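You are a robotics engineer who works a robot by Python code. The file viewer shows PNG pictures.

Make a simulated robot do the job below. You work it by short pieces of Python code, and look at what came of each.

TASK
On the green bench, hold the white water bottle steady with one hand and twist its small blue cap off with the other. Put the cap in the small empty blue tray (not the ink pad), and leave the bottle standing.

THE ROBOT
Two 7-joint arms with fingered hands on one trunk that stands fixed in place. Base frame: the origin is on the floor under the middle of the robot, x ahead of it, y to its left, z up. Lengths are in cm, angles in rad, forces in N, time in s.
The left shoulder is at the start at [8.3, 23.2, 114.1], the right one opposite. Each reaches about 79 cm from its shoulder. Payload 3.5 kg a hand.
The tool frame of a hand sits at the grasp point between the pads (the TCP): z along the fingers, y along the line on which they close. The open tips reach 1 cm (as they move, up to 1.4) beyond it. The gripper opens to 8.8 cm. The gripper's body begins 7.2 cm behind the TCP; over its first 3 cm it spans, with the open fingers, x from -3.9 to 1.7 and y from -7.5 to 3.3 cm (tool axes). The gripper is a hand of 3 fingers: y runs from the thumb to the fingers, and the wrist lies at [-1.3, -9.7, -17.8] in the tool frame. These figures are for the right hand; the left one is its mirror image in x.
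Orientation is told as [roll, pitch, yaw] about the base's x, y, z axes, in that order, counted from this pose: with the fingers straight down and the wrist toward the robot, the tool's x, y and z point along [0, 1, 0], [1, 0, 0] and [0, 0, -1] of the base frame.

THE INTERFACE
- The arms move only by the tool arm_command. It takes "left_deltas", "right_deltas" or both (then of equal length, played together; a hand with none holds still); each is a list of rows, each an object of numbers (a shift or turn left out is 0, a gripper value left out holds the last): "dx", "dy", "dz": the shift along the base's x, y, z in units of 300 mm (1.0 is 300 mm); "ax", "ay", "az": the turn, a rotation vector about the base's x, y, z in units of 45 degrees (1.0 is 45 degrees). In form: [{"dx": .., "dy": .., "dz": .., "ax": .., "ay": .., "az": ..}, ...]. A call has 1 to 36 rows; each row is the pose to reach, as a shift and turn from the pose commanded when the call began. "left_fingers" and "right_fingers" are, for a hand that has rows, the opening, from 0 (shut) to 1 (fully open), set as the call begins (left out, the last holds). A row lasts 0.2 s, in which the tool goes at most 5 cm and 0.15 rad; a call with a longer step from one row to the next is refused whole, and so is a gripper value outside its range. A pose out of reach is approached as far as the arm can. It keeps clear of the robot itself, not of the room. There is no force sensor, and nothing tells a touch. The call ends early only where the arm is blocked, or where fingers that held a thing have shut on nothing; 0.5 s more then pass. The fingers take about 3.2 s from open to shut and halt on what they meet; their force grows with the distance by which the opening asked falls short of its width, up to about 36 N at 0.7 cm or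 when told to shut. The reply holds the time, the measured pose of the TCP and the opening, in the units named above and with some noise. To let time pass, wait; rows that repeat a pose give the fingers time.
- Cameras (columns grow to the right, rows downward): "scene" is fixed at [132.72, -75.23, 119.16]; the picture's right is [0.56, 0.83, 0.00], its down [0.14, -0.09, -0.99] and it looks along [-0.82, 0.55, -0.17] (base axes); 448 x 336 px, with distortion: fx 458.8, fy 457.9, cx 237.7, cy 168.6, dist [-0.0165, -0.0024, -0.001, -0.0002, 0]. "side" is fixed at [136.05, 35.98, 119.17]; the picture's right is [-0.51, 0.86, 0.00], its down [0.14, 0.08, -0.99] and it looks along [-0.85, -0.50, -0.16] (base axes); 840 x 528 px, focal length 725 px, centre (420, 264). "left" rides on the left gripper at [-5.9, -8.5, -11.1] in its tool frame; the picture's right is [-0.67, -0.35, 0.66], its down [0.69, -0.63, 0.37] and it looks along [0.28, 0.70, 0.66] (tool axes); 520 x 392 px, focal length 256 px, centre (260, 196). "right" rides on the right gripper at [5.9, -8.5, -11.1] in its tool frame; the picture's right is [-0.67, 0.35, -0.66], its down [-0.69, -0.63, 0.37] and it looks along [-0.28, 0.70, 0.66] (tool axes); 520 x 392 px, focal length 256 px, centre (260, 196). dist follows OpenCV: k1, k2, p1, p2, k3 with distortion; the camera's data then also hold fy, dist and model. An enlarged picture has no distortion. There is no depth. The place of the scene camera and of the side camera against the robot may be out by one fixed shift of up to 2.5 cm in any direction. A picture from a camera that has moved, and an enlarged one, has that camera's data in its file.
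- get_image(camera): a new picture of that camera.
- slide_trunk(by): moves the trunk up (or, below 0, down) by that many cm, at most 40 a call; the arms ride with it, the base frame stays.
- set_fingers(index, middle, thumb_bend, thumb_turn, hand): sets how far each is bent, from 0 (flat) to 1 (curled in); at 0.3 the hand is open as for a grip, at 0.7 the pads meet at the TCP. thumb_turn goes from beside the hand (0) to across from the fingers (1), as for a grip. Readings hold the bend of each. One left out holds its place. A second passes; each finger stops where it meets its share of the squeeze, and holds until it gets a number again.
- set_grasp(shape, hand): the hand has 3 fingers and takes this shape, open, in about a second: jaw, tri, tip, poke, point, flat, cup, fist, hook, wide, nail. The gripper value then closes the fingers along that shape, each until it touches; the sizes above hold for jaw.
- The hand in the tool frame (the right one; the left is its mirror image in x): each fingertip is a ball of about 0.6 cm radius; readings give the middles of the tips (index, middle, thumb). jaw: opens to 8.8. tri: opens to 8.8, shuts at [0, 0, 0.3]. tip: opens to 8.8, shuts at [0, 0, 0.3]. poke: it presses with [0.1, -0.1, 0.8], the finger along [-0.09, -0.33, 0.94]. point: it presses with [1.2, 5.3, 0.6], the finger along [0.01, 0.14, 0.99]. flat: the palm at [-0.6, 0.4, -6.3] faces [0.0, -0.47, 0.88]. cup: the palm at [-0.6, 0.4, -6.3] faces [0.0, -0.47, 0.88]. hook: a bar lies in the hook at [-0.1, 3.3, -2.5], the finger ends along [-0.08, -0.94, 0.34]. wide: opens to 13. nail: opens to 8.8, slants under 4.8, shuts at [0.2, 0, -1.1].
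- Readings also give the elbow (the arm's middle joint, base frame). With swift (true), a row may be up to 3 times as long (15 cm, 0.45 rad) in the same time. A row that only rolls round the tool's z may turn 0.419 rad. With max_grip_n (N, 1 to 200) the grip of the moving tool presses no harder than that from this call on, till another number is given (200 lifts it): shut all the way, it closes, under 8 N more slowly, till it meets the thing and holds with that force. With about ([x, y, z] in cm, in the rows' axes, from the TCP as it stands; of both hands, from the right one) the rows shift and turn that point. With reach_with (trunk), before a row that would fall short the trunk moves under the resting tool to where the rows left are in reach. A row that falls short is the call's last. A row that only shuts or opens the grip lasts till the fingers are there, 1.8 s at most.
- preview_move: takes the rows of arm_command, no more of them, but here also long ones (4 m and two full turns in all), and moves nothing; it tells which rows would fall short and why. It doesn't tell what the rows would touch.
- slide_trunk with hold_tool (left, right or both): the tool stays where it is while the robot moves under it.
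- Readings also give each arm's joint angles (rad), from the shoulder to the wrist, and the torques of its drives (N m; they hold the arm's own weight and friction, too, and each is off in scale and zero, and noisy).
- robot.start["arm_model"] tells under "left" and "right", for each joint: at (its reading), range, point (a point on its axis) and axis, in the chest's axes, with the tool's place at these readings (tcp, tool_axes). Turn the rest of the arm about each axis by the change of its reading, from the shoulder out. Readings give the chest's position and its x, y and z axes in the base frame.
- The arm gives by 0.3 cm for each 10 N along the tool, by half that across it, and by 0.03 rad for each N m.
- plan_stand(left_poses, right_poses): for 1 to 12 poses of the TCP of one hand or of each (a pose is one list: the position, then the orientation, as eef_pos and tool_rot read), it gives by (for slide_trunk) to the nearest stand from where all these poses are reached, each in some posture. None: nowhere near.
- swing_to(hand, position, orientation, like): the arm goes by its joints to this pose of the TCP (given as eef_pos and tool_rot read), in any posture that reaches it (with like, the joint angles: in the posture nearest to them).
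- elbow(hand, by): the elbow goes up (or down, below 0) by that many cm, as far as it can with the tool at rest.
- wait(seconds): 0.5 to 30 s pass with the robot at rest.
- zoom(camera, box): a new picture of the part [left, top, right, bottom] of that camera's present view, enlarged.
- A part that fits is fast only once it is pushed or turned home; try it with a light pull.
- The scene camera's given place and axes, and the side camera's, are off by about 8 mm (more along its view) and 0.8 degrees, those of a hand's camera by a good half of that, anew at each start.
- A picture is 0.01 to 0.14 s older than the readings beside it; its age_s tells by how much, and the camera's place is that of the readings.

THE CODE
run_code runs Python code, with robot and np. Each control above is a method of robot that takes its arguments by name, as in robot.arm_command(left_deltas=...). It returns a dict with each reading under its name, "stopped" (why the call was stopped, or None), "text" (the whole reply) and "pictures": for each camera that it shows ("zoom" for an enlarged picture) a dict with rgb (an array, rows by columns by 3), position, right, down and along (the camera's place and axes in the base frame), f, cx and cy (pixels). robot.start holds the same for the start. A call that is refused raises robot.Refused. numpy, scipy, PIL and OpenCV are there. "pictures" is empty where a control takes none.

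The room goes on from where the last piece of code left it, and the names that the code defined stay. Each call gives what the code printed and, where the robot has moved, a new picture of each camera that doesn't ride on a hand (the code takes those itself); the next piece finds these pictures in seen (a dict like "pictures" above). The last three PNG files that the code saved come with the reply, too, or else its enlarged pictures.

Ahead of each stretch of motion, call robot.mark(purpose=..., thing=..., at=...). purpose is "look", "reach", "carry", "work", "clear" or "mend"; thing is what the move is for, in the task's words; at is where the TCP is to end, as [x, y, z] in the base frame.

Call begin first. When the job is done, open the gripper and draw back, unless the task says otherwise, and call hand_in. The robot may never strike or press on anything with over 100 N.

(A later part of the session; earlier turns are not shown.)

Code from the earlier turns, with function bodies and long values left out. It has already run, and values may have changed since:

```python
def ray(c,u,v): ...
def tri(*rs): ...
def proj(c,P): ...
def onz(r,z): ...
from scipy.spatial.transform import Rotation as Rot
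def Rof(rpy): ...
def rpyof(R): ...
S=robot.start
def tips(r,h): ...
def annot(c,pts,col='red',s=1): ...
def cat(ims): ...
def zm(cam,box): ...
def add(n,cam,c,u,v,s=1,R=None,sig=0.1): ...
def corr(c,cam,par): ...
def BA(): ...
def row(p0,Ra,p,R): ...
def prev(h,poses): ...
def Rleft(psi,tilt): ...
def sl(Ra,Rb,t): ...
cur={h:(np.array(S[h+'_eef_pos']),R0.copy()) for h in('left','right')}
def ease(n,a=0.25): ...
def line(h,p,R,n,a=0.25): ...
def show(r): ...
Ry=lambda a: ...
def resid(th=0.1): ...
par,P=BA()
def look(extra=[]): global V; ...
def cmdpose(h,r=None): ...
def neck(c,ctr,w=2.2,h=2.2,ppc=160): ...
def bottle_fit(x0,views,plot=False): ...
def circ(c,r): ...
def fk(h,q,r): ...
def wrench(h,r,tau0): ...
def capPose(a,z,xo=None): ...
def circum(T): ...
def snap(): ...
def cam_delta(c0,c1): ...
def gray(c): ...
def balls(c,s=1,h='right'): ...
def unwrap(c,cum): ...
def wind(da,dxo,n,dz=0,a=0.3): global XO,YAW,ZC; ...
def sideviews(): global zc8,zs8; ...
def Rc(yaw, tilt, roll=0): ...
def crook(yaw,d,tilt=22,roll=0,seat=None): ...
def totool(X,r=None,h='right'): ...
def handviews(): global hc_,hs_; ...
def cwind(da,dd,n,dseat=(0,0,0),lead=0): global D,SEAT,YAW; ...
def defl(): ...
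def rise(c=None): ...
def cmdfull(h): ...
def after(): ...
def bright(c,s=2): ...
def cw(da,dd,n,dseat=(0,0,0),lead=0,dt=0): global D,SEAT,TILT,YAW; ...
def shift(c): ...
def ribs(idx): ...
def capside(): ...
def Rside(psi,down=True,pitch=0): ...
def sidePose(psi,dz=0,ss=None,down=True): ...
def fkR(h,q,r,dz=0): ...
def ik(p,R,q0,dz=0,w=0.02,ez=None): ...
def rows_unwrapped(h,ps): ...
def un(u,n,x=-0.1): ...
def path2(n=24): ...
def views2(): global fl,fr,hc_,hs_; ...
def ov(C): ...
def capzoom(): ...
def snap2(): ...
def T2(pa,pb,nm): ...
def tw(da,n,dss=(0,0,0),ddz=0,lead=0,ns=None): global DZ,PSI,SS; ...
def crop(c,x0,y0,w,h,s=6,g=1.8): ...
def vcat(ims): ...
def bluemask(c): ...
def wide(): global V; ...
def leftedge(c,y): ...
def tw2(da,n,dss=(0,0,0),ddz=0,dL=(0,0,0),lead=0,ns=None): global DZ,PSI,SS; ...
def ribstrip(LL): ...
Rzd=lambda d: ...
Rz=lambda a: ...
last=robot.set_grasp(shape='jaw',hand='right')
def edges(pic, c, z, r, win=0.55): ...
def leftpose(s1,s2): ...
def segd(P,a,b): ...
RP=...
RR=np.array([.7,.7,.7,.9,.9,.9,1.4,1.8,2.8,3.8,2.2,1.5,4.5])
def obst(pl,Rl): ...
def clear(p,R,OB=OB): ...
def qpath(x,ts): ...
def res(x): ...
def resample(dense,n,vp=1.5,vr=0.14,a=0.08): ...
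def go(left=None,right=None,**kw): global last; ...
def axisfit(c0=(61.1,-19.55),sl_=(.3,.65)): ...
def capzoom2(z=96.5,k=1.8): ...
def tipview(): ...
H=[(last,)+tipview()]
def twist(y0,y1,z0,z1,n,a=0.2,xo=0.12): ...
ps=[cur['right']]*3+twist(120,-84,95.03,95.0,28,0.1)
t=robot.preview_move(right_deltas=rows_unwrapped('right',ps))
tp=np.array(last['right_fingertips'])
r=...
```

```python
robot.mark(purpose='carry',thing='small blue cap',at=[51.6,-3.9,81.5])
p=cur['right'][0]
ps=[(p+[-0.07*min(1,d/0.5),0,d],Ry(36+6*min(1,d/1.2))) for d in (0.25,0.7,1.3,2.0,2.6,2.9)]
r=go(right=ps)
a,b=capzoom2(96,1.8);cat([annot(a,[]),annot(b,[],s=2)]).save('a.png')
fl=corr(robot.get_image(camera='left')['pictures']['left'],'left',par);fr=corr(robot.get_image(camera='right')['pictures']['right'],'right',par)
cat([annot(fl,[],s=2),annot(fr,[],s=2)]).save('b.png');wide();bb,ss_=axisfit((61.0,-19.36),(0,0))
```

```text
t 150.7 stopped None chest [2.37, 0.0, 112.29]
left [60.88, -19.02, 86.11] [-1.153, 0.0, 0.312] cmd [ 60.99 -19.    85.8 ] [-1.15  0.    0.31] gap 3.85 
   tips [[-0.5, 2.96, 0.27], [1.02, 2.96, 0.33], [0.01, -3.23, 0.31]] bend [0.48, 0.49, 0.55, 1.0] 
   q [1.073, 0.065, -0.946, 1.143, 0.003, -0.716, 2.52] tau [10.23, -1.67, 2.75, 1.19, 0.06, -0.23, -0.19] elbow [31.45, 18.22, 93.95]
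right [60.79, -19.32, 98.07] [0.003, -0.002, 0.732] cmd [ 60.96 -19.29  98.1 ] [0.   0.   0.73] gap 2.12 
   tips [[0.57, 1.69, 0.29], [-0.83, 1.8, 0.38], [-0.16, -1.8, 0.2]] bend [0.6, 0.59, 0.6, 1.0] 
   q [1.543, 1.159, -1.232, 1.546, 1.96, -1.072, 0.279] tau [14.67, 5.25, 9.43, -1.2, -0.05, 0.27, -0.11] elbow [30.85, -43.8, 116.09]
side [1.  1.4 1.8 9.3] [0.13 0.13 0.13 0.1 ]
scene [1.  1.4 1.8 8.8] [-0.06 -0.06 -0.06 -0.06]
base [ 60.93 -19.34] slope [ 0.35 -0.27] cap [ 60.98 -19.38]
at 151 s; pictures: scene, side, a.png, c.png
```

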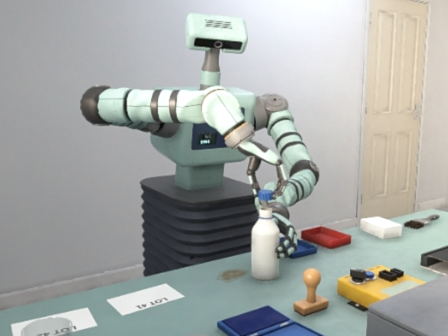

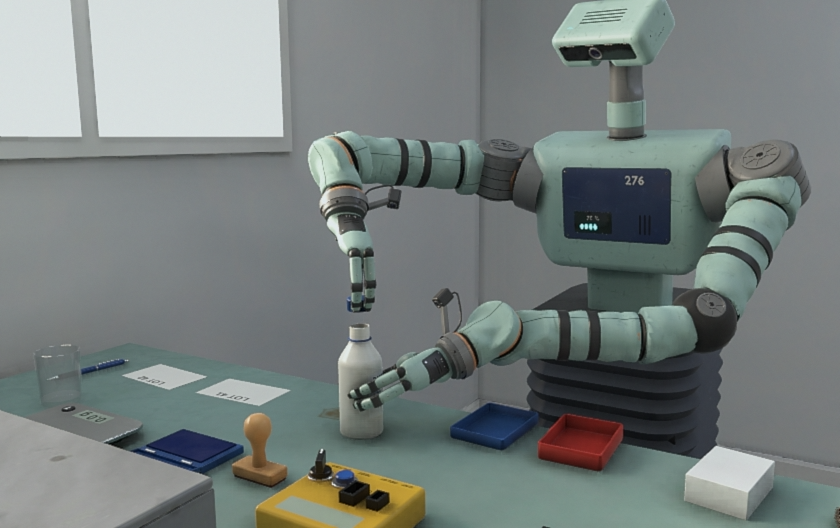

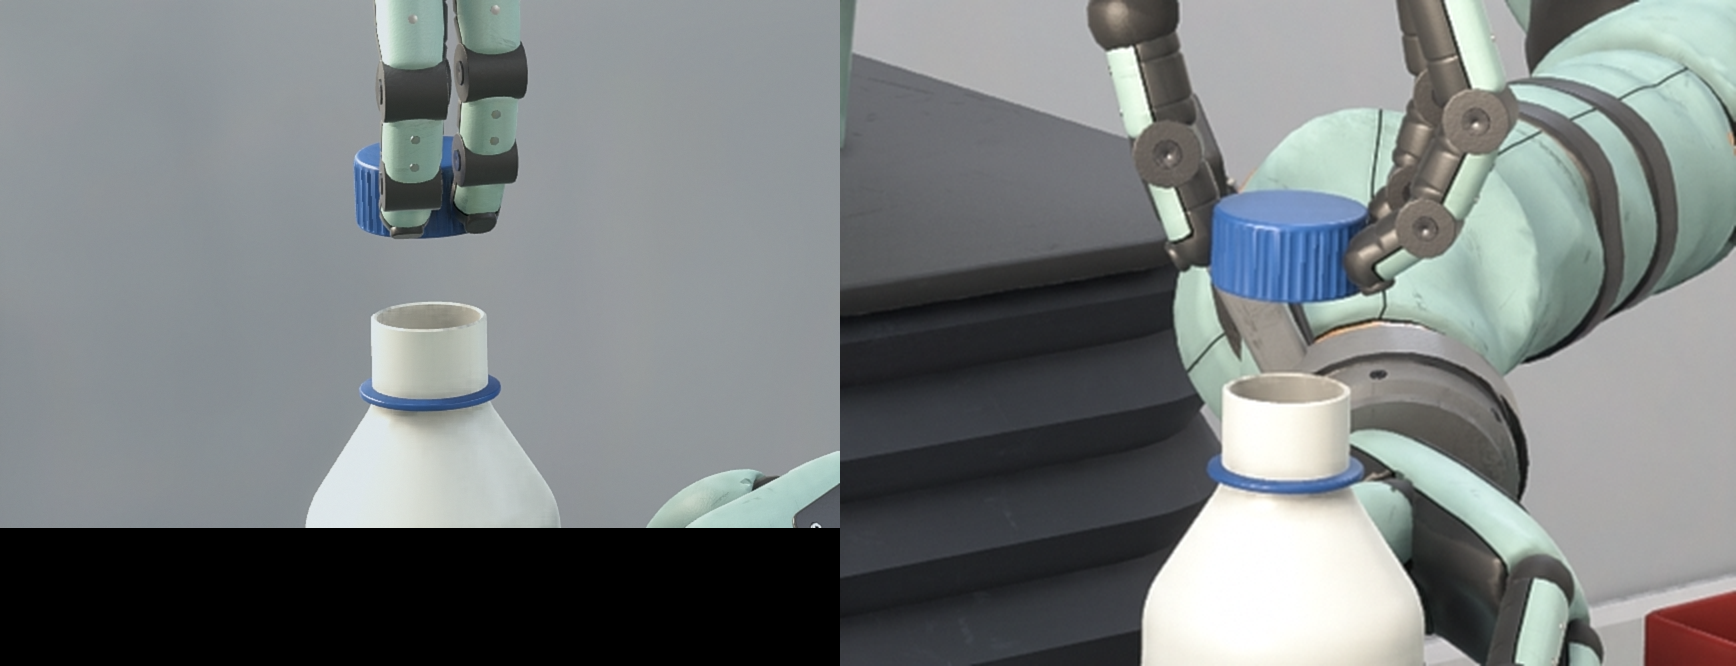

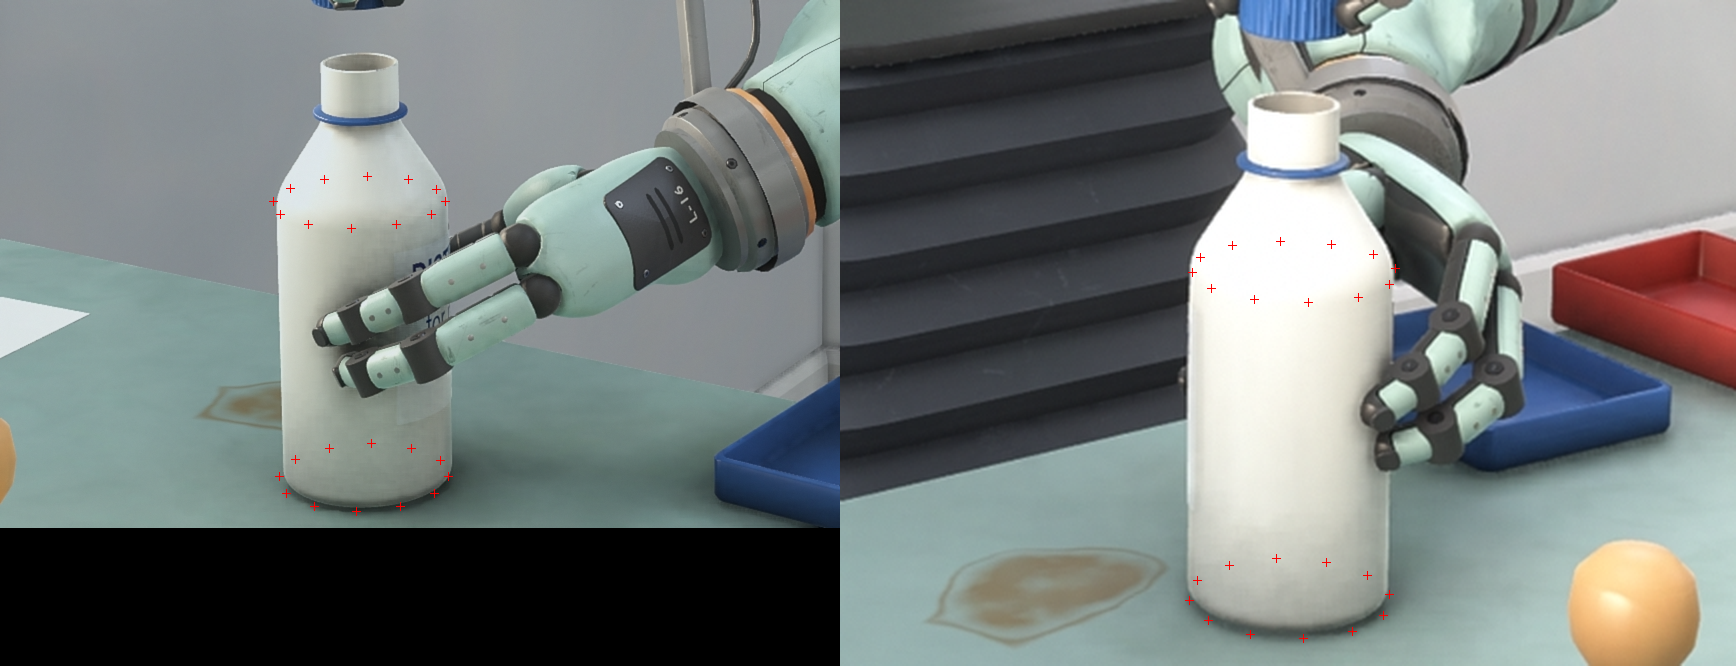

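```python
def bez(P,t):
    P=[np.array(p,float) for p in P]
    while len(P)>1: P=[a*(1-t)+b*t for a,b in zip(P[:-1],P[1:])]
    return P[0]
def sm(t,a,b):
    u=np.clip((t-a)/(b-a),0,1);return u*u*(3-2*u)
pl,Rl=cur['left'];zb=-Rl[:,2]
LE=np.array([53,22,101.]);RLE=Rleft(-40,25)
PL=[cur['left']]*2+[(bez([pl,pl+9*zb,pl+24*zb,LE],t),sl(Rl,RLE,sm(t,.25,1))) for t in ease(19,.3)]
PL+= [PL[-1]]*(34-len(PL))
pr,Rr=cur['right'];TR=np.array([51.55,-3.85,81.62])
PR=[cur['right']]*11+[(bez([pr,pr+[-6,10,1],TR+[0,0,16],TR+[0,0,5],TR],t),Rr) for t in ease(23,.3)]
pp,lp=cur['right'],cur['left']
for (p,R),l in zip(PR,PL):
    ob=obst(*l);ob.pop(4);c=clear(p,R,ob)
    Pl=l[0]+(RP*[-1,1,1])@l[1].T;cb=(segd(Pl,np.array([60.95,-19.35,80]),np.array([60.95,-19.35,90]))-2.92-RR).min()
    print(p,round(np.linalg.norm(p-pp[0]),2),round(c.min(),1),[int(i) for i in np.unravel_index(c.argmin(),c.shape)],'|',l[0],round(np.linalg.norm(l[0]-lp[0]),2),round(Rot.from_matrix(l[1]@lp[1].T).magnitude(),3),round(cb,1));pp=(p,R);lp=l
t=robot.preview_move(right_deltas=rows_unwrapped('right',PR),left_deltas=rows_unwrapped('left',PL));print(t['text'])
z=corr(zm('side',[430,380,640,480]),'side',par)
annot(z,[[56.96,-.4,81.67],[56.64,-7.9,81.67],[46.5,.13,81.67],[46.2,-7.3,81.67]]+circ([51.55,-3.9,80.45],1.6)).save('a.png')
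```

```text
[ 60.96 -19.29  98.1 ] 0.0 3.4 [1, 0] | [ 60.99 -19.    85.8 ] 0.0 0.0 1.0
[ 60.96 -19.29  98.1 ] 0.0 3.4 [1, 0] | [ 60.99 -19.    85.8 ] 0.0 0.0 1.0
[ 60.96 -19.29  98.1 ] 0.0 3.4 [1, 0] | [ 60.94 -18.84  85.88] 0.18 0.0 1.1
[ 60.96 -19.29  98.1 ] 0.0 3.4 [1, 0] | [ 60.79 -18.36  86.1 ] 0.55 0.0 1.3
[ 60.96 -19.29  98.1 ] 0.0 3.4 [1, 0] | [ 60.53 -17.54  86.48] 0.94 0.0 1.5
[ 60.96 -19.29  98.1 ] 0.0 3.4 [1, 0] | [ 60.15 -16.34  87.05] 1.38 0.0 2.1
[ 60.96 -19.29  98.1 ] 0.0 3.4 [1, 0] | [ 59.64 -14.68  87.81] 1.89 0.0 3.1
[ 60.96 -19.29  98.1 ] 0.0 3.4 [1, 0] | [ 58.99 -12.52  88.79] 2.46 0.0 4.8
[ 60.96 -19.29  98.1 ] 0.0 3.4 [1, 0] | [ 58.3  -10.08  89.87] 2.76 0.011 7.0
[ 60.96 -19.29  98.1 ] 0.0 3.4 [1, 0] | [57.6  -7.44 91.  ] 2.96 0.039 9.3
[ 60.96 -19.29  98.1 ] 0.0 3.4 [1, 0] | [56.9  -4.6  92.17] 3.15 0.06 11.8
[ 60.85 -19.11  98.12] 0.21 3.4 [1, 1] | [56.22 -1.55 93.37] 3.35 0.075 14.5
[ 60.53 -18.58  98.17] 0.62 3.5 [1, 1] | [55.56  1.71 94.6 ] 3.54 0.083 17.5
[ 60.01 -17.71  98.24] 1.01 3.8 [1, 1] | [54.94  5.19 95.84] 3.74 0.084 20.7
[ 59.31 -16.55  98.3 ] 1.36 4.3 [1, 2] | [54.36  8.88 97.1 ] 3.94 0.078 24.1
[ 58.45 -15.13  98.33] 1.65 5.0 [1, 2] | [53.87 12.63 98.3 ] 3.96 0.063 27.7
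[ 57.48 -13.53  98.25] 1.88 6.1 [1, 2] | [53.51 15.88 99.28] 3.41 0.039 30.8
[ 56.44 -11.82  98.01] 2.02 7.5 [1, 2] | [ 53.27  18.5  100.04] 2.74 0.02 33.4
[ 55.46 -10.2   97.55] 1.94 8.9 [1, 2] | [ 53.11  20.43 100.57] 2.01 0.008 35.4
[54.6  -8.8  96.87] 1.78 10.2 [1, 2] | [ 53.03  21.61 100.89] 1.22 0.002 36.6
[53.87 -7.6  95.98] 1.66 11.3 [1, 2] | [ 53.  22. 101.] 0.41 0.0 37.0
[53.25 -6.6  94.88] 1.61 12.0 [0, 2] | [ 53.  22. 101.] 0.0 0.0 37.0
[52.75 -5.78 93.6 ] 1.61 12.5 [0, 2] | [ 53.  22. 101.] 0.0 0.0 37.0
[52.35 -5.14 92.14] 1.64 12.9 [1, 9] | [ 53.  22. 101.] 0.0 0.0 37.0
[52.05 -4.65 90.56] 1.69 12.6 [1, 9] | [ 53.  22. 101.] 0.0 0.0 37.0
[51.83 -4.3  88.88] 1.73 12.2 [1, 9] | [ 53.  22. 101.] 0.0 0.0 37.0
[51.69 -4.07 87.16] 1.74 11.8 [1, 9] | [ 53.  22. 101.] 0.0 0.0 37.0
[51.6  -3.94 85.55] 1.62 11.6 [1, 9] | [ 53.  22. 101.] 0.0 0.0 37.0
[51.57 -3.88 84.23] 1.32 11.4 [1, 9] | [ 53.  22. 101.] 0.0 0.0 37.0
[51.55 -3.86 83.22] 1.02 11.1 [0, 9] | [ 53.  22. 101.] 0.0 0.0 37.0
[51.55 -3.85 82.48] 0.74 10.9 [0, 9] | [ 53.  22. 101.] 0.0 0.0 37.0
[51.55 -3.85 81.99] 0.49 10.8 [0, 9] | [ 53.  22. 101.] 0.0 0.0 37.0
[51.55 -3.85 81.71] 0.28 10.7 [0, 9] | [ 53.  22. 101.] 0.0 0.0 37.0
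[51.55 -3.85 81.62] 0.09 10.7 [0, 9] | [ 53.  22. 101.] 0.0 0.0 37.0
every row is in reach
left fingertips at the last pose, as now bent (base frame): [[55.3, 24.0, 101.3], [54.8, 24.4, 100.0], [51.2, 19.4, 100.9]]
right fingertips at the last pose, as now bent (base frame): [[52.4, -2.4, 81.3], [53.4, -3.3, 81.3], [50.3, -5.2, 81.5]]
at 151 s; pictures: scene, side, a.png
```

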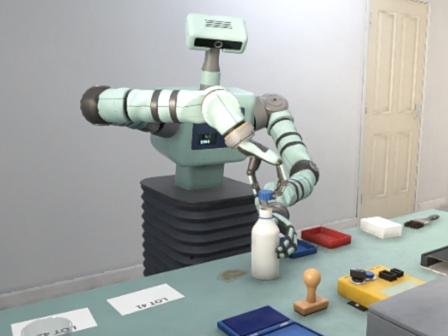

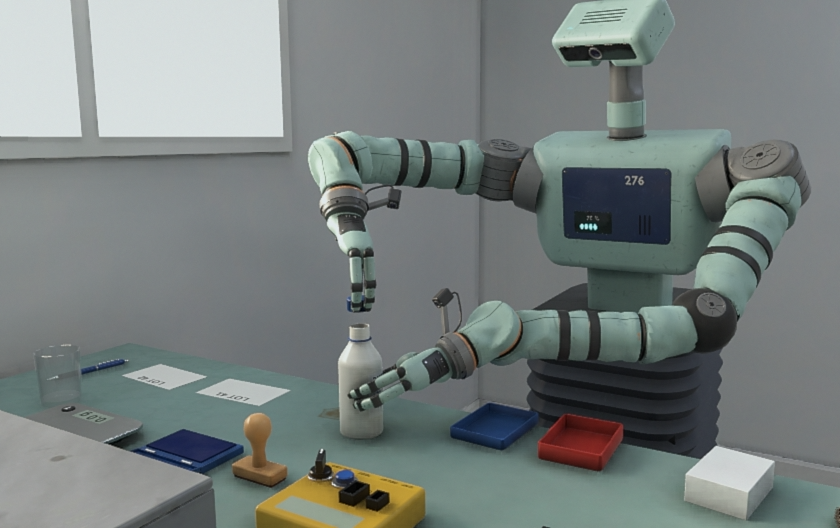

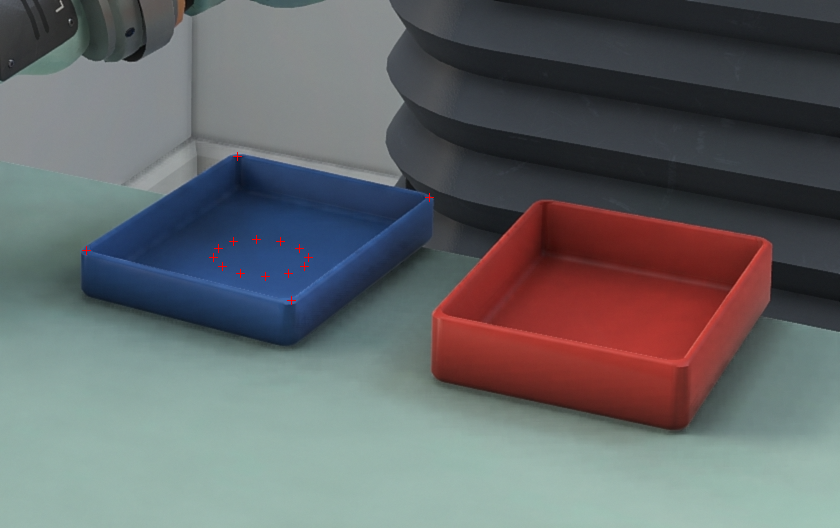

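```python
robot.mark(purpose='clear',thing='white water bottle',at=[53,22,101])
r=go(left=[cur['left']],left_fingers=1)
wide();bb,ss_=axisfit((61.0,-19.36),(0,0))
fl=corr(robot.get_image(camera='left')['pictures']['left'],'left',par);fr=corr(robot.get_image(camera='right')['pictures']['right'],'right',par)
annot(fl,[],s=2).save('a.png');annot(fr,[],s=2).save('b.png')
```

```text
t 153.0 stopped None chest [2.51, -0.14, 112.27]
left [61.02, -18.92, 85.86] [-1.149, -0.001, 0.314] cmd [ 60.99 -19.    85.8 ] [-1.15  0.    0.31] gap 8.64 
   tips [[-0.58, 4.94, 0.22], [1.07, 5.05, 0.24], [0.0, -5.03, 0.17]] bend [0.3, 0.3, 0.27, 0.97] 
   q [1.072, 0.066, -0.949, 1.145, 0.0, -0.716, 2.519] tau [15.37, -2.56, 5.98, 4.07, -0.29, 0.32, 0.2] elbow [31.28, 18.26, 93.94]
right [60.84, -19.34, 98.04] [0.003, -0.002, 0.732] cmd [ 60.96 -19.29  98.1 ] [0.   0.   0.73] gap 2.14 
   tips [[0.35, 1.66, 0.34], [-0.83, 1.8, 0.38], [-0.03, -1.96, 0.26]] bend [0.6, 0.6, 0.57, 1.0] 
   q [1.545, 1.161, -1.232, 1.55, 1.958, -1.072, 0.281] tau [13.86, 4.79, 9.06, -1.3, -0.09, 0.34, -0.02] elbow [30.77, -43.61, 116.25]
side [1.  1.4 1.8 8.8 9.3] [0.13 0.13 0.13 0.09 0.1 ]
scene [1.  1.4 1.8 8.8 9.3] [-0.07 -0.07 -0.06 -0.06 -0.05]
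base [ 60.93 -19.34] slope [ 0.48 -0.23] cap [ 61.   -19.38]
at 153 s; pictures: scene, side, c.png, a.png, b.png
```

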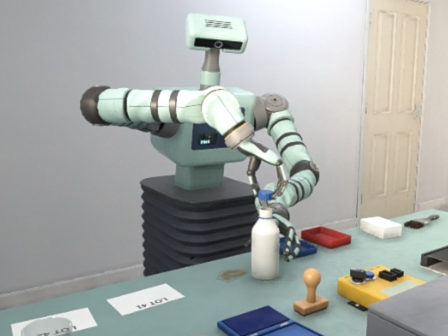

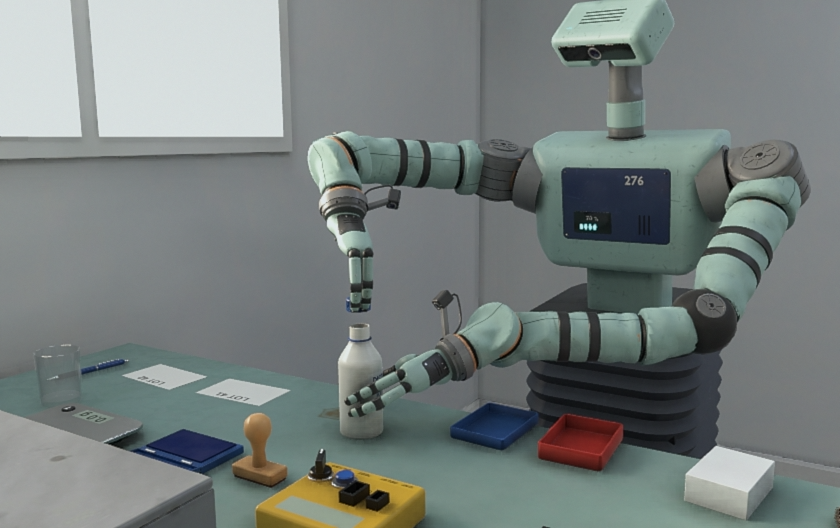

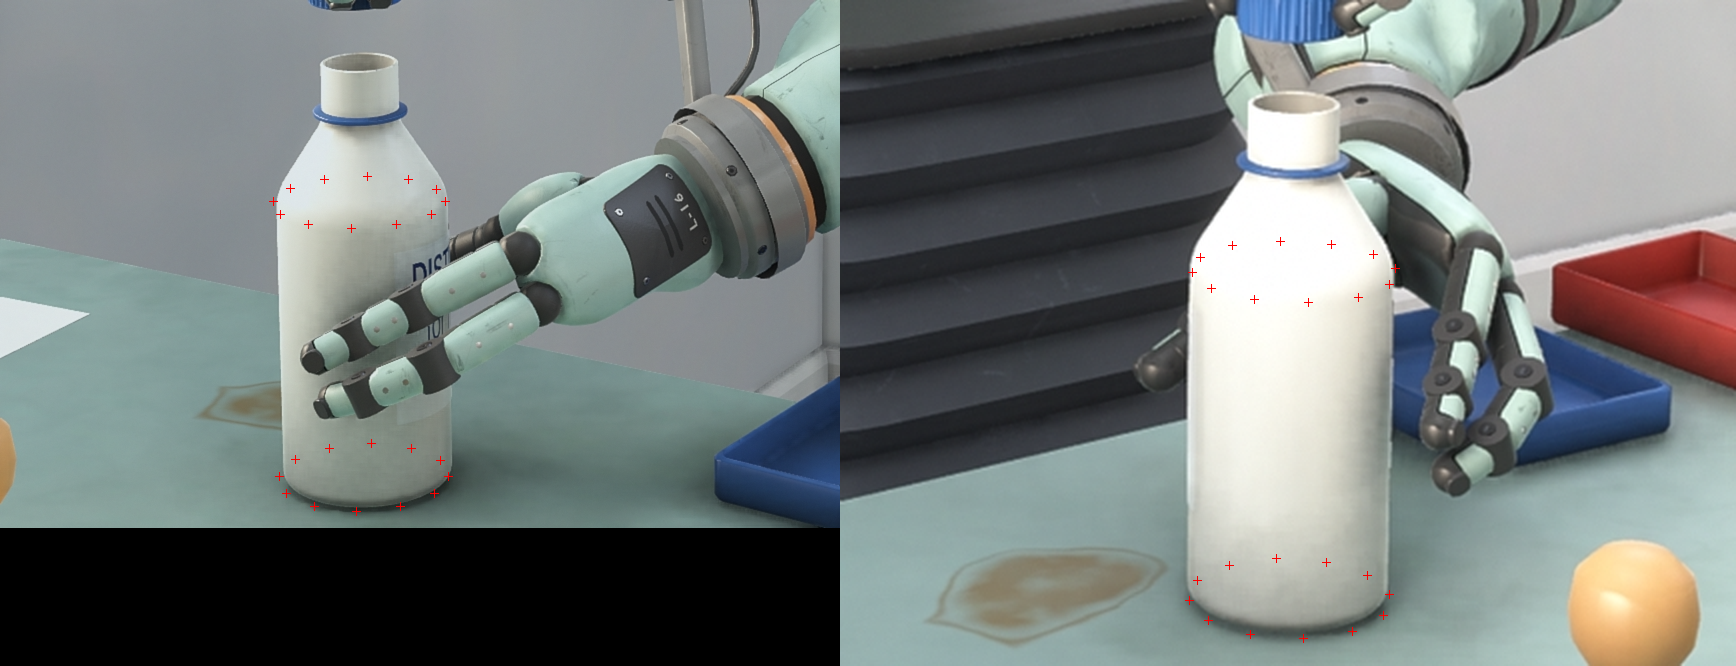

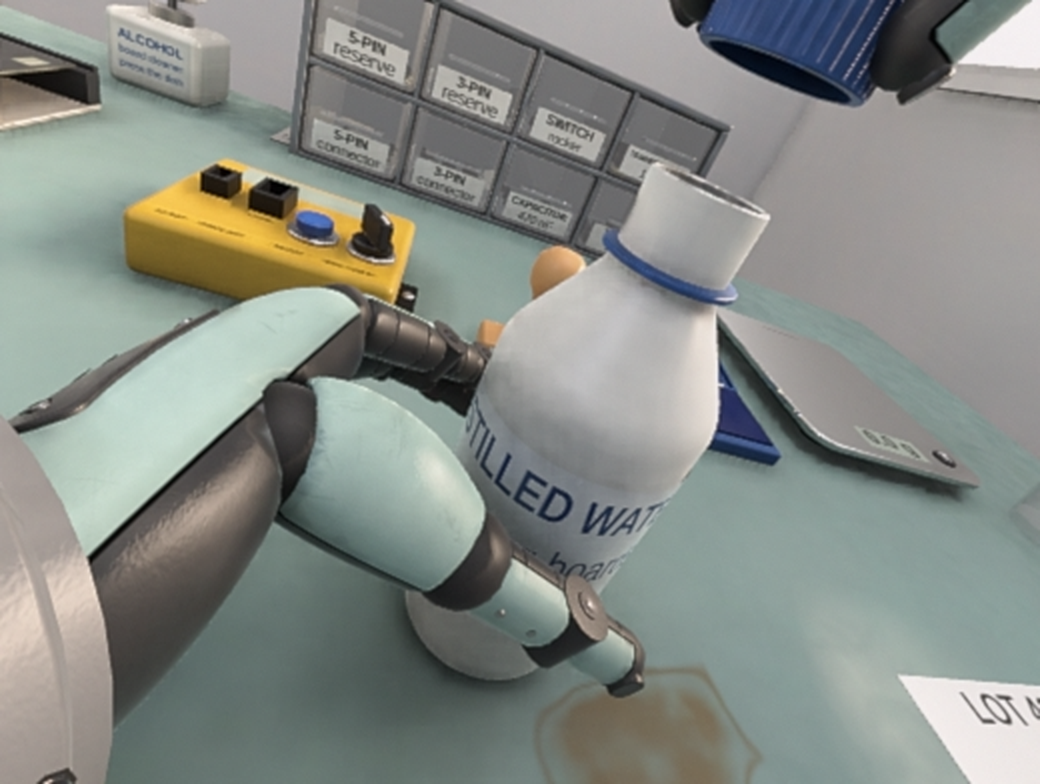

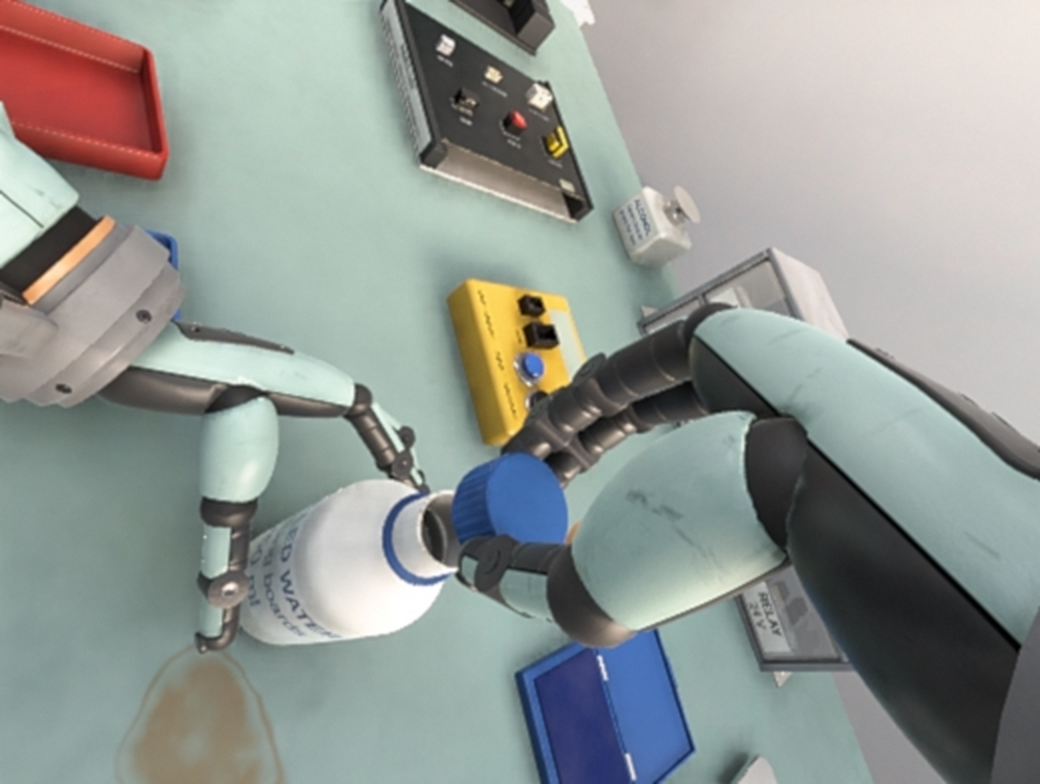

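```python
PL=[(bez([pl,pl+9*zb,pl+24*zb,LE],t),sl(Rl,RLE,sm(t,.25,1))) for t in ease(19,.3)]
r=go(left=PL)
if not r['stopped'] and np.linalg.norm(np.array(r['left_eef_pos'])-LE)<1:
    TR=np.array([51.55,-3.8,81.65])
    PR=[(bez([pr,pr+[-6,10,1],TR+[0,0,16],TR+[0,0,5],TR],t),Ry(42-22*sm(t,0,.7))) for t in ease(20,.3)]
    t=robot.preview_move(right_deltas=rows_unwrapped('right',PR));print(t['text'])
    if t['text'].startswith('every'):
        robot.mark(purpose='carry',thing='small blue cap',at=[51.55,-3.8,81.45])
        r=go(right=PR)
def trayview():
    C=[51.55,-3.9,81.6]
    u,v=proj(corr(S['pictures']['side'],'side',par),C);a=corr(zm('side',[int(u-52),int(v-33),int(u+52),int(v+33)]),'side',par)
    u,v=proj(corr(S['pictures']['scene'],'scene',par),C);b=corr(zm('scene',[int(u-28),int(v-21),int(u+28),int(v+21)]),'scene',par)
    pts=circ([51.58,-3.91,80.45],1.6)
    cat([annot(a,pts),annot(b,pts,s=2)]).save('a.png')
    fl=corr(robot.get_image(camera='left')['pictures']['left'],'left',par);zr=corr(zm('right',[150,170,350,320]),'right',par)
    cat([annot(fl,[],s=1),annot(zr,[],s=2)]).save('b.png')
    return a,b,fl,zr
TV=trayview()
```

```text
t 157.6 stopped None chest [2.48, -0.07, 112.28]
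left [52.95, 22.18, 101.05] [-1.131, -0.003, 0.872] cmd [ 53.  22. 101.] [-1.13  0.    0.87] gap 8.63 
   tips [[-0.58, 4.94, 0.22], [1.07, 5.05, 0.24], [0.0, -5.03, 0.17]] bend [0.3, 0.3, 0.27, 0.97] 
   q [0.456, 0.766, -0.169, 2.384, 0.648, -1.599, 2.508] tau [9.45, 3.44, 5.83, 2.94, -0.4, 0.3, 0.28] elbow [17.85, 43.24, 91.48]
right [60.88, -19.11, 98.01] [0.003, -0.002, 0.732] cmd [ 60.96 -19.29  98.1 ] [0.   0.   0.73] gap 2.15 
   tips [[0.35, 1.66, 0.34], [-0.83, 1.8, 0.38], [-0.08, -1.87, 0.14]] bend [0.61, 0.6, 0.6, 1.0] 
   q [1.541, 1.159, -1.232, 1.545, 1.958, -1.07, 0.278] tau [14.56, 6.01, 9.33, -1.21, -0.11, 0.27, -0.11] elbow [30.77, -43.58, 116.05]
every row is in reach
right fingertips at the last pose, as now bent (base frame): [[53.0, -2.9, 81.4], [53.5, -4.1, 81.4], [49.8, -4.6, 81.5]]
t 162.5 stopped None chest [2.35, 0.01, 112.37]
left [52.94, 22.09, 101.0] [-1.132, -0.004, 0.873] cmd [ 53.  22. 101.] [-1.13  0.    0.87] gap 8.63 
   tips [[-0.58, 4.94, 0.22], [1.07, 5.05, 0.24], [0.0, -5.03, 0.17]] bend [0.3, 0.3, 0.27, 0.97] 
   q [0.459, 0.763, -0.171, 2.386, 0.648, -1.607, 2.51] tau [9.08, 3.89, 5.93, 3.22, -0.44, 0.29, 0.23] elbow [18.17, 43.22, 91.33]
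right [51.43, -3.7, 81.64] [0.004, 0.004, 0.348] cmd [51.55 -3.8  81.65] [0.   0.   0.35] gap 2.13 
   tips [[0.35, 1.66, 0.34], [-0.9, 1.73, 0.35], [0.01, -1.82, 0.18]] bend [0.61, 0.6, 0.57, 1.0] 
   q [1.477, 0.766, -1.543, 1.857, 1.031, -1.21, 1.705] tau [13.82, 4.8, 8.89, 0.28, -0.43, 0.05, -0.11] elbow [36.11, -34.63, 109.21]
at 163 s; pictures: scene, side, a.png, b.png
```

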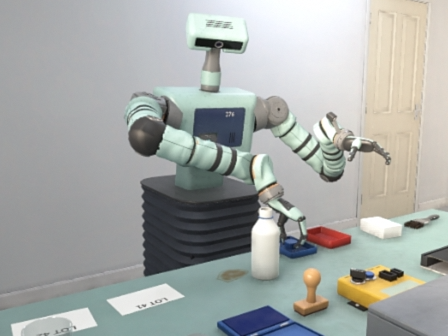

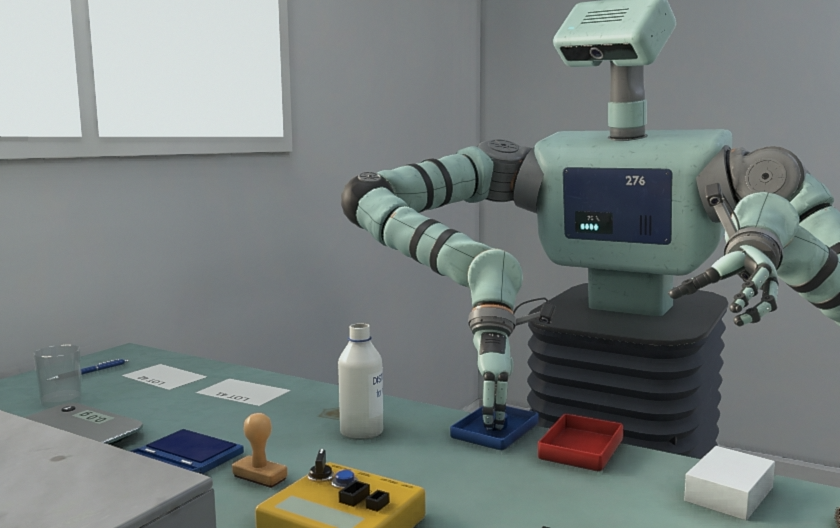

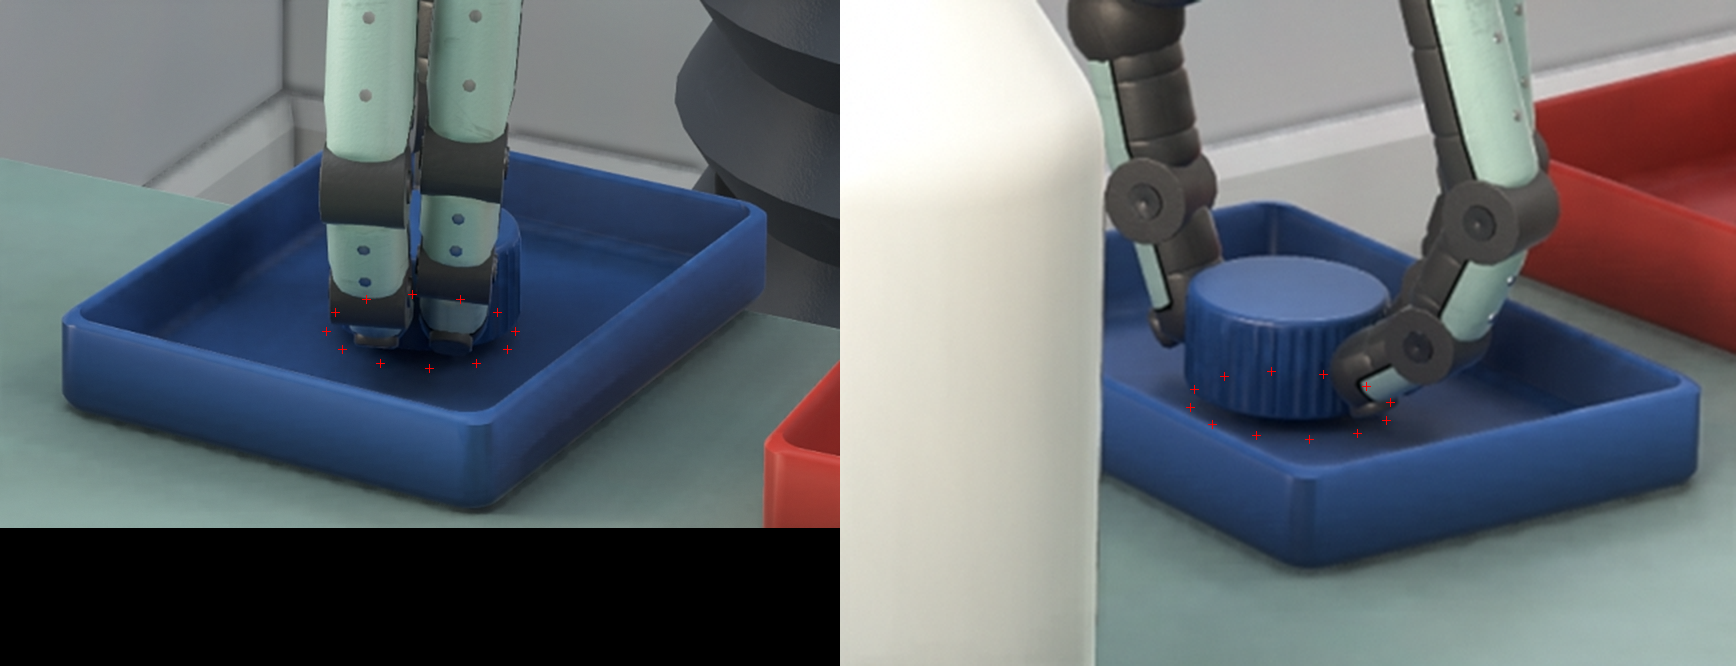

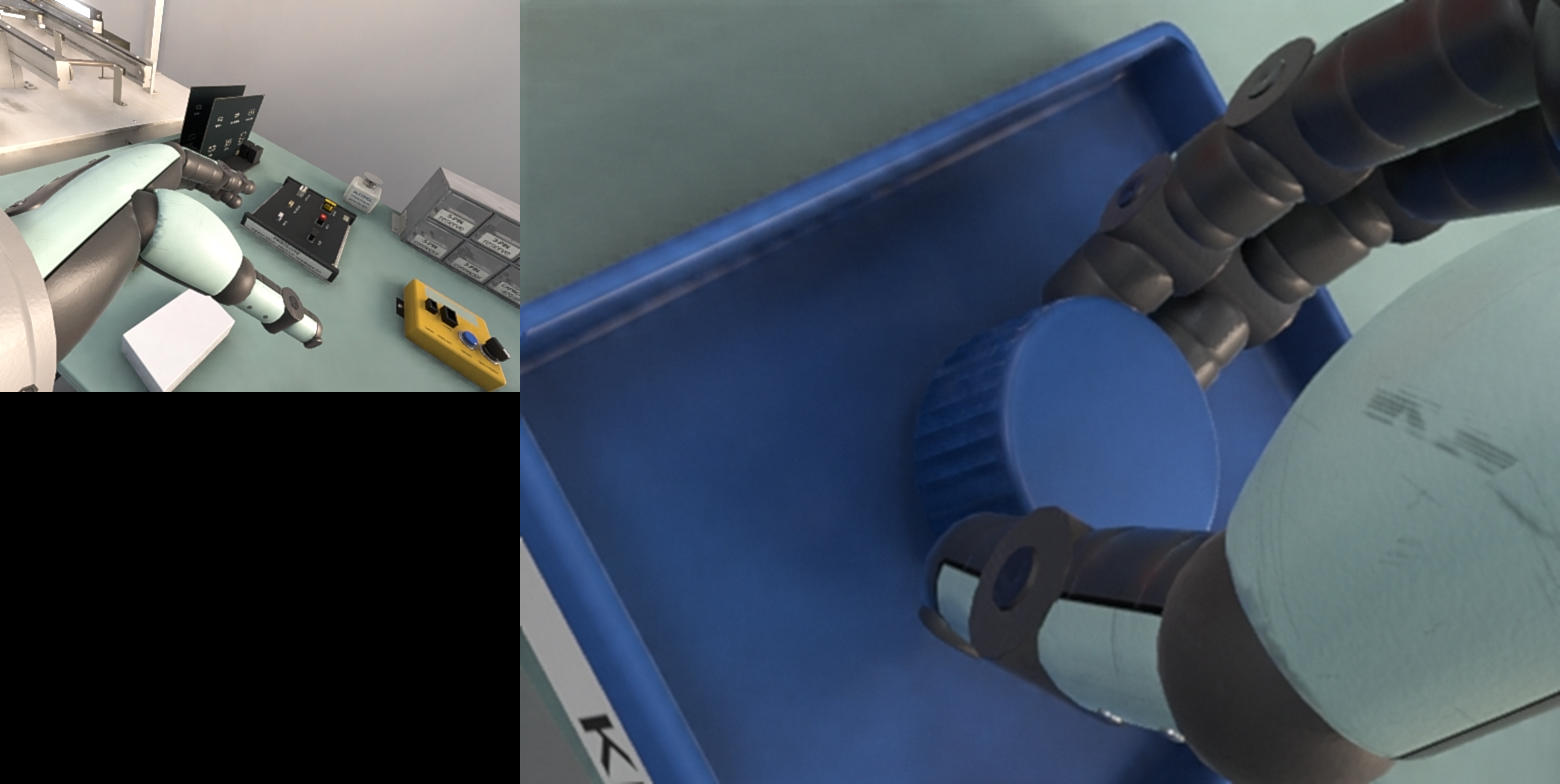

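```python
p,R=cur['right']
r=go(right=[(p+[0,0,-0.17],R),(p+[0,0,-0.27],R)])
if not r['stopped']:
    robot.mark(purpose='clear',thing='small blue cap',at=[46,-13,102])
    r=go(right=[cur['right']],right_fingers=0.52)
TV=trayview()
```

```text
t 163.1 stopped None chest [2.34, 0.01, 112.37]
left [52.93, 22.09, 101.0] [-1.132, -0.004, 0.873] cmd [ 53.  22. 101.] [-1.13  0.    0.87] gap 8.63 
   tips [[-0.58, 4.94, 0.22], [1.07, 5.05, 0.24], [0.0, -5.03, 0.17]] bend [0.3, 0.3, 0.27, 0.97] 
   q [0.459, 0.763, -0.171, 2.386, 0.648, -1.607, 2.51] tau [8.97, 3.89, 5.98, 3.16, -0.44, 0.34, 0.25] elbow [18.17, 43.22, 91.33]
right [51.47, -3.75, 81.43] [0.004, 0.004, 0.348] cmd [51.55 -3.8  81.38] [0.   0.   0.35] gap 2.13 
   tips [[0.35, 1.66, 0.34], [-0.9, 1.73, 0.35], [0.01, -1.82, 0.18]] bend [0.61, 0.6, 0.57, 1.0] 
   q [1.47, 0.764, -1.543, 1.854, 1.025, -1.206, 1.705] tau [12.69, 3.41, 7.68, -0.28, -0.32, 0.08, -0.1] elbow [36.24, -34.7, 108.99]
t 164.7 stopped None chest [2.34, 0.01, 112.37]
left [52.93, 22.09, 101.0] [-1.132, -0.004, 0.873] cmd [ 53.  22. 101.] [-1.13  0.    0.87] gap 8.63 
   tips [[-0.58, 4.94, 0.22], [1.07, 5.05, 0.24], [0.0, -5.03, 0.17]] bend [0.3, 0.3, 0.27, 0.97] 
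   q [0.459, 0.763, -0.171, 2.386, 0.648, -1.607, 2.51] tau [9.26, 3.92, 5.96, 2.82, -0.43, 0.31, 0.25] elbow [18.17, 43.22, 91.33]
right [51.51, -3.69, 81.44] [0.004, 0.005, 0.348] cmd [51.55 -3.8  81.38] [0.   0.   0.35] gap 4.62 
   tips [[0.5, 2.87, 0.31], [-0.95, 2.85, 0.34], [-0.05, -2.98, 0.16]] bend [0.49, 0.5, 0.5, 1.0] 
   q [1.47, 0.763, -1.545, 1.854, 1.023, -1.206, 1.705] tau [14.24, 3.99, 8.71, 0.07, -0.39, 0.01, -0.09] elbow [36.09, -34.65, 109.03]
at 165 s; pictures: scene, side, a.png, b.png
```

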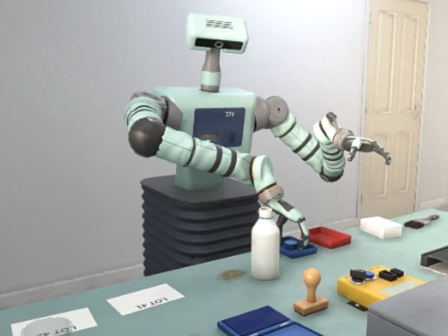

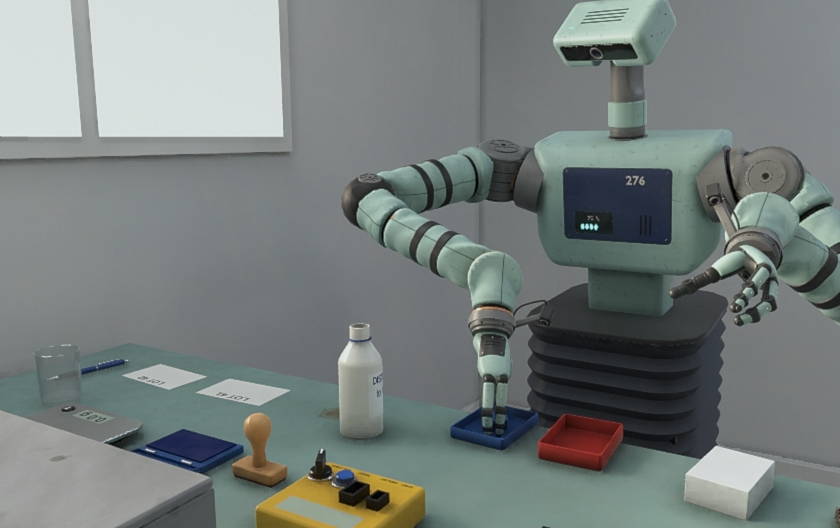

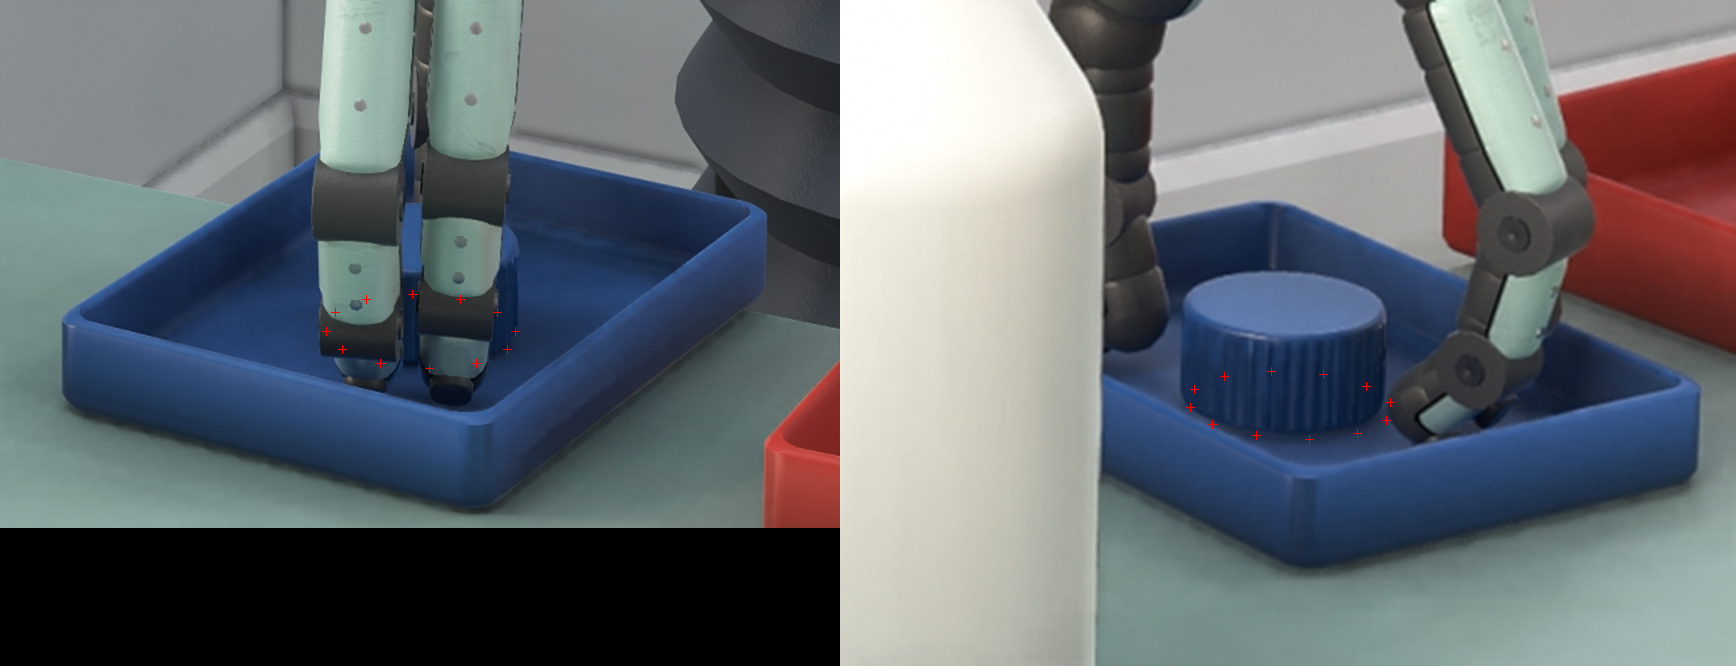

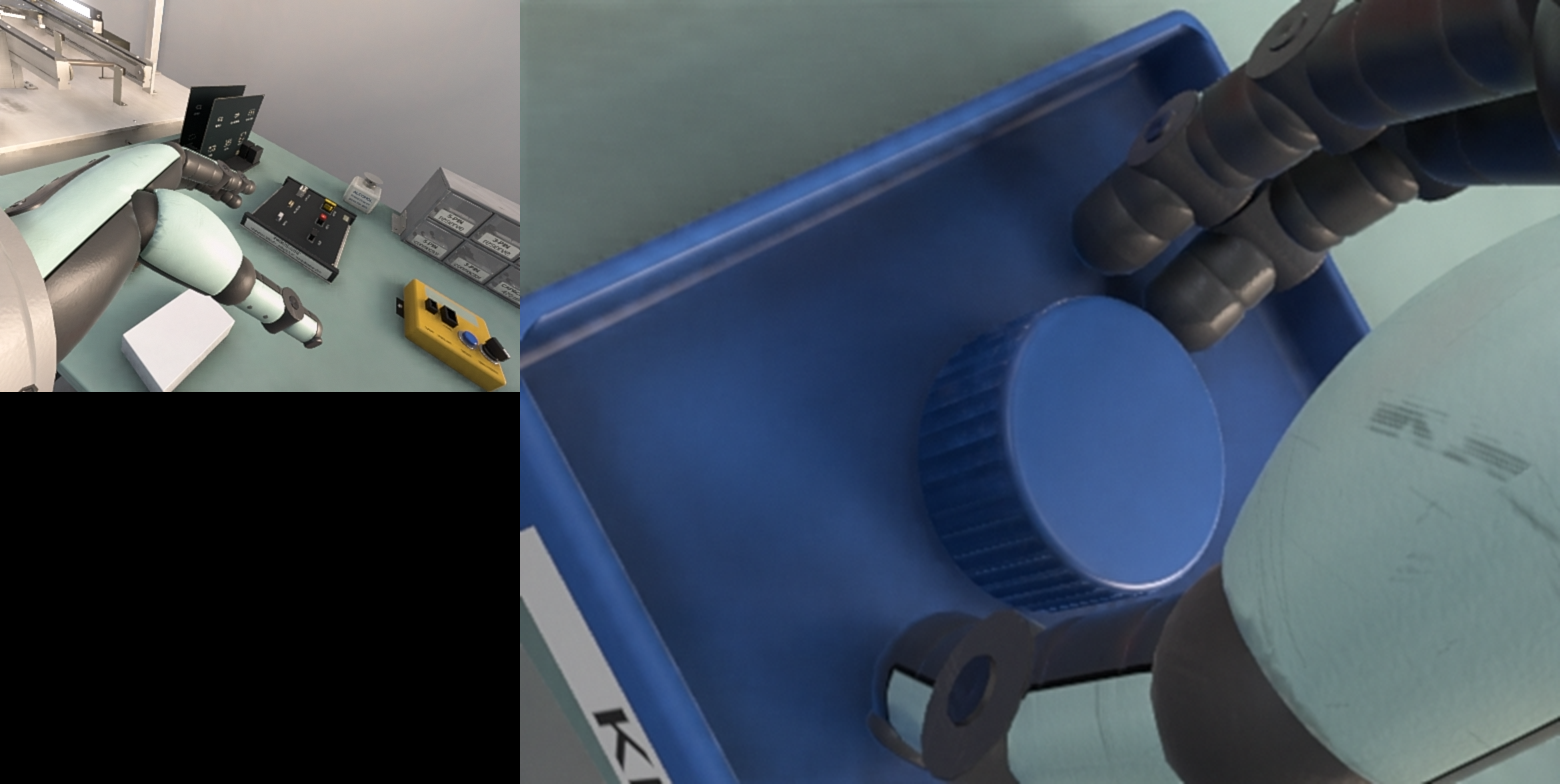

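```python
p,R=cur['right'];E=np.array([46,-8,102.])
ps=[(bez([p,p+[0,0,8],p+[0,0,15],E],t),R) for t in ease(12,.35)]
t=robot.preview_move(right_deltas=rows_unwrapped('right',ps));print(t['text'])
if t['text'].startswith('every'):
    robot.mark(purpose='clear',thing='small blue cap',at=[46,-8,102])
    r=go(right=ps)
from PIL import Image
n1=robot.get_image(camera='side')['pictures']['side']['rgb'];n2=robot.get_image(camera='scene')['pictures']['scene']['rgb']
Image.fromarray(np.hstack([S['pictures']['side']['rgb'],n1])).save('a.png')
Image.fromarray(np.hstack([S['pictures']['scene']['rgb'],n2])).resize((1792,672),Image.LANCZOS).save('b.png')
fr=robot.get_image(camera='right')['pictures']['right']
cat([annot(zm('side',[310,300,580,470]),[]),annot(fr,[],s=2)]).save('c.png')
```

```text
every row is in reach
right fingertips at the last pose, as now bent (base frame): [[48.5, -6.6, 101.7], [48.9, -7.9, 101.7], [43.1, -9.1, 101.8]]
t 167.4 stopped None chest [2.26, -0.03, 112.5]
left [52.92, 22.07, 101.0] [-1.132, -0.004, 0.873] cmd [ 53.  22. 101.] [-1.13  0.    0.87] gap 8.63 
   tips [[-0.58, 4.94, 0.22], [1.07, 5.05, 0.24], [0.0, -5.03, 0.17]] bend [0.3, 0.3, 0.27, 0.97] 
   q [0.456, 0.763, -0.176, 2.382, 0.641, -1.599, 2.508] tau [9.71, 3.36, 6.05, 3.0, -0.35, 0.28, 0.27] elbow [18.11, 43.29, 91.5]
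right [45.88, -7.97, 102.08] [0.004, 0.002, 0.348] cmd [ 46.  -8. 102.] [0.   0.   0.35] gap 4.54 
   tips [[0.5, 2.87, 0.31], [-0.95, 2.85, 0.34], [-0.05, -2.89, 0.14]] bend [0.49, 0.5, 0.5, 1.0] 
   q [1.866, 1.133, -1.391, 2.224, 1.628, -1.415, 1.688] tau [12.24, 2.45, 7.78, -2.07, -0.4, 0.03, -0.16] elbow [31.56, -40.87, 123.12]
at 167 s; pictures: scene, side, a.png, b.png, c.png
```

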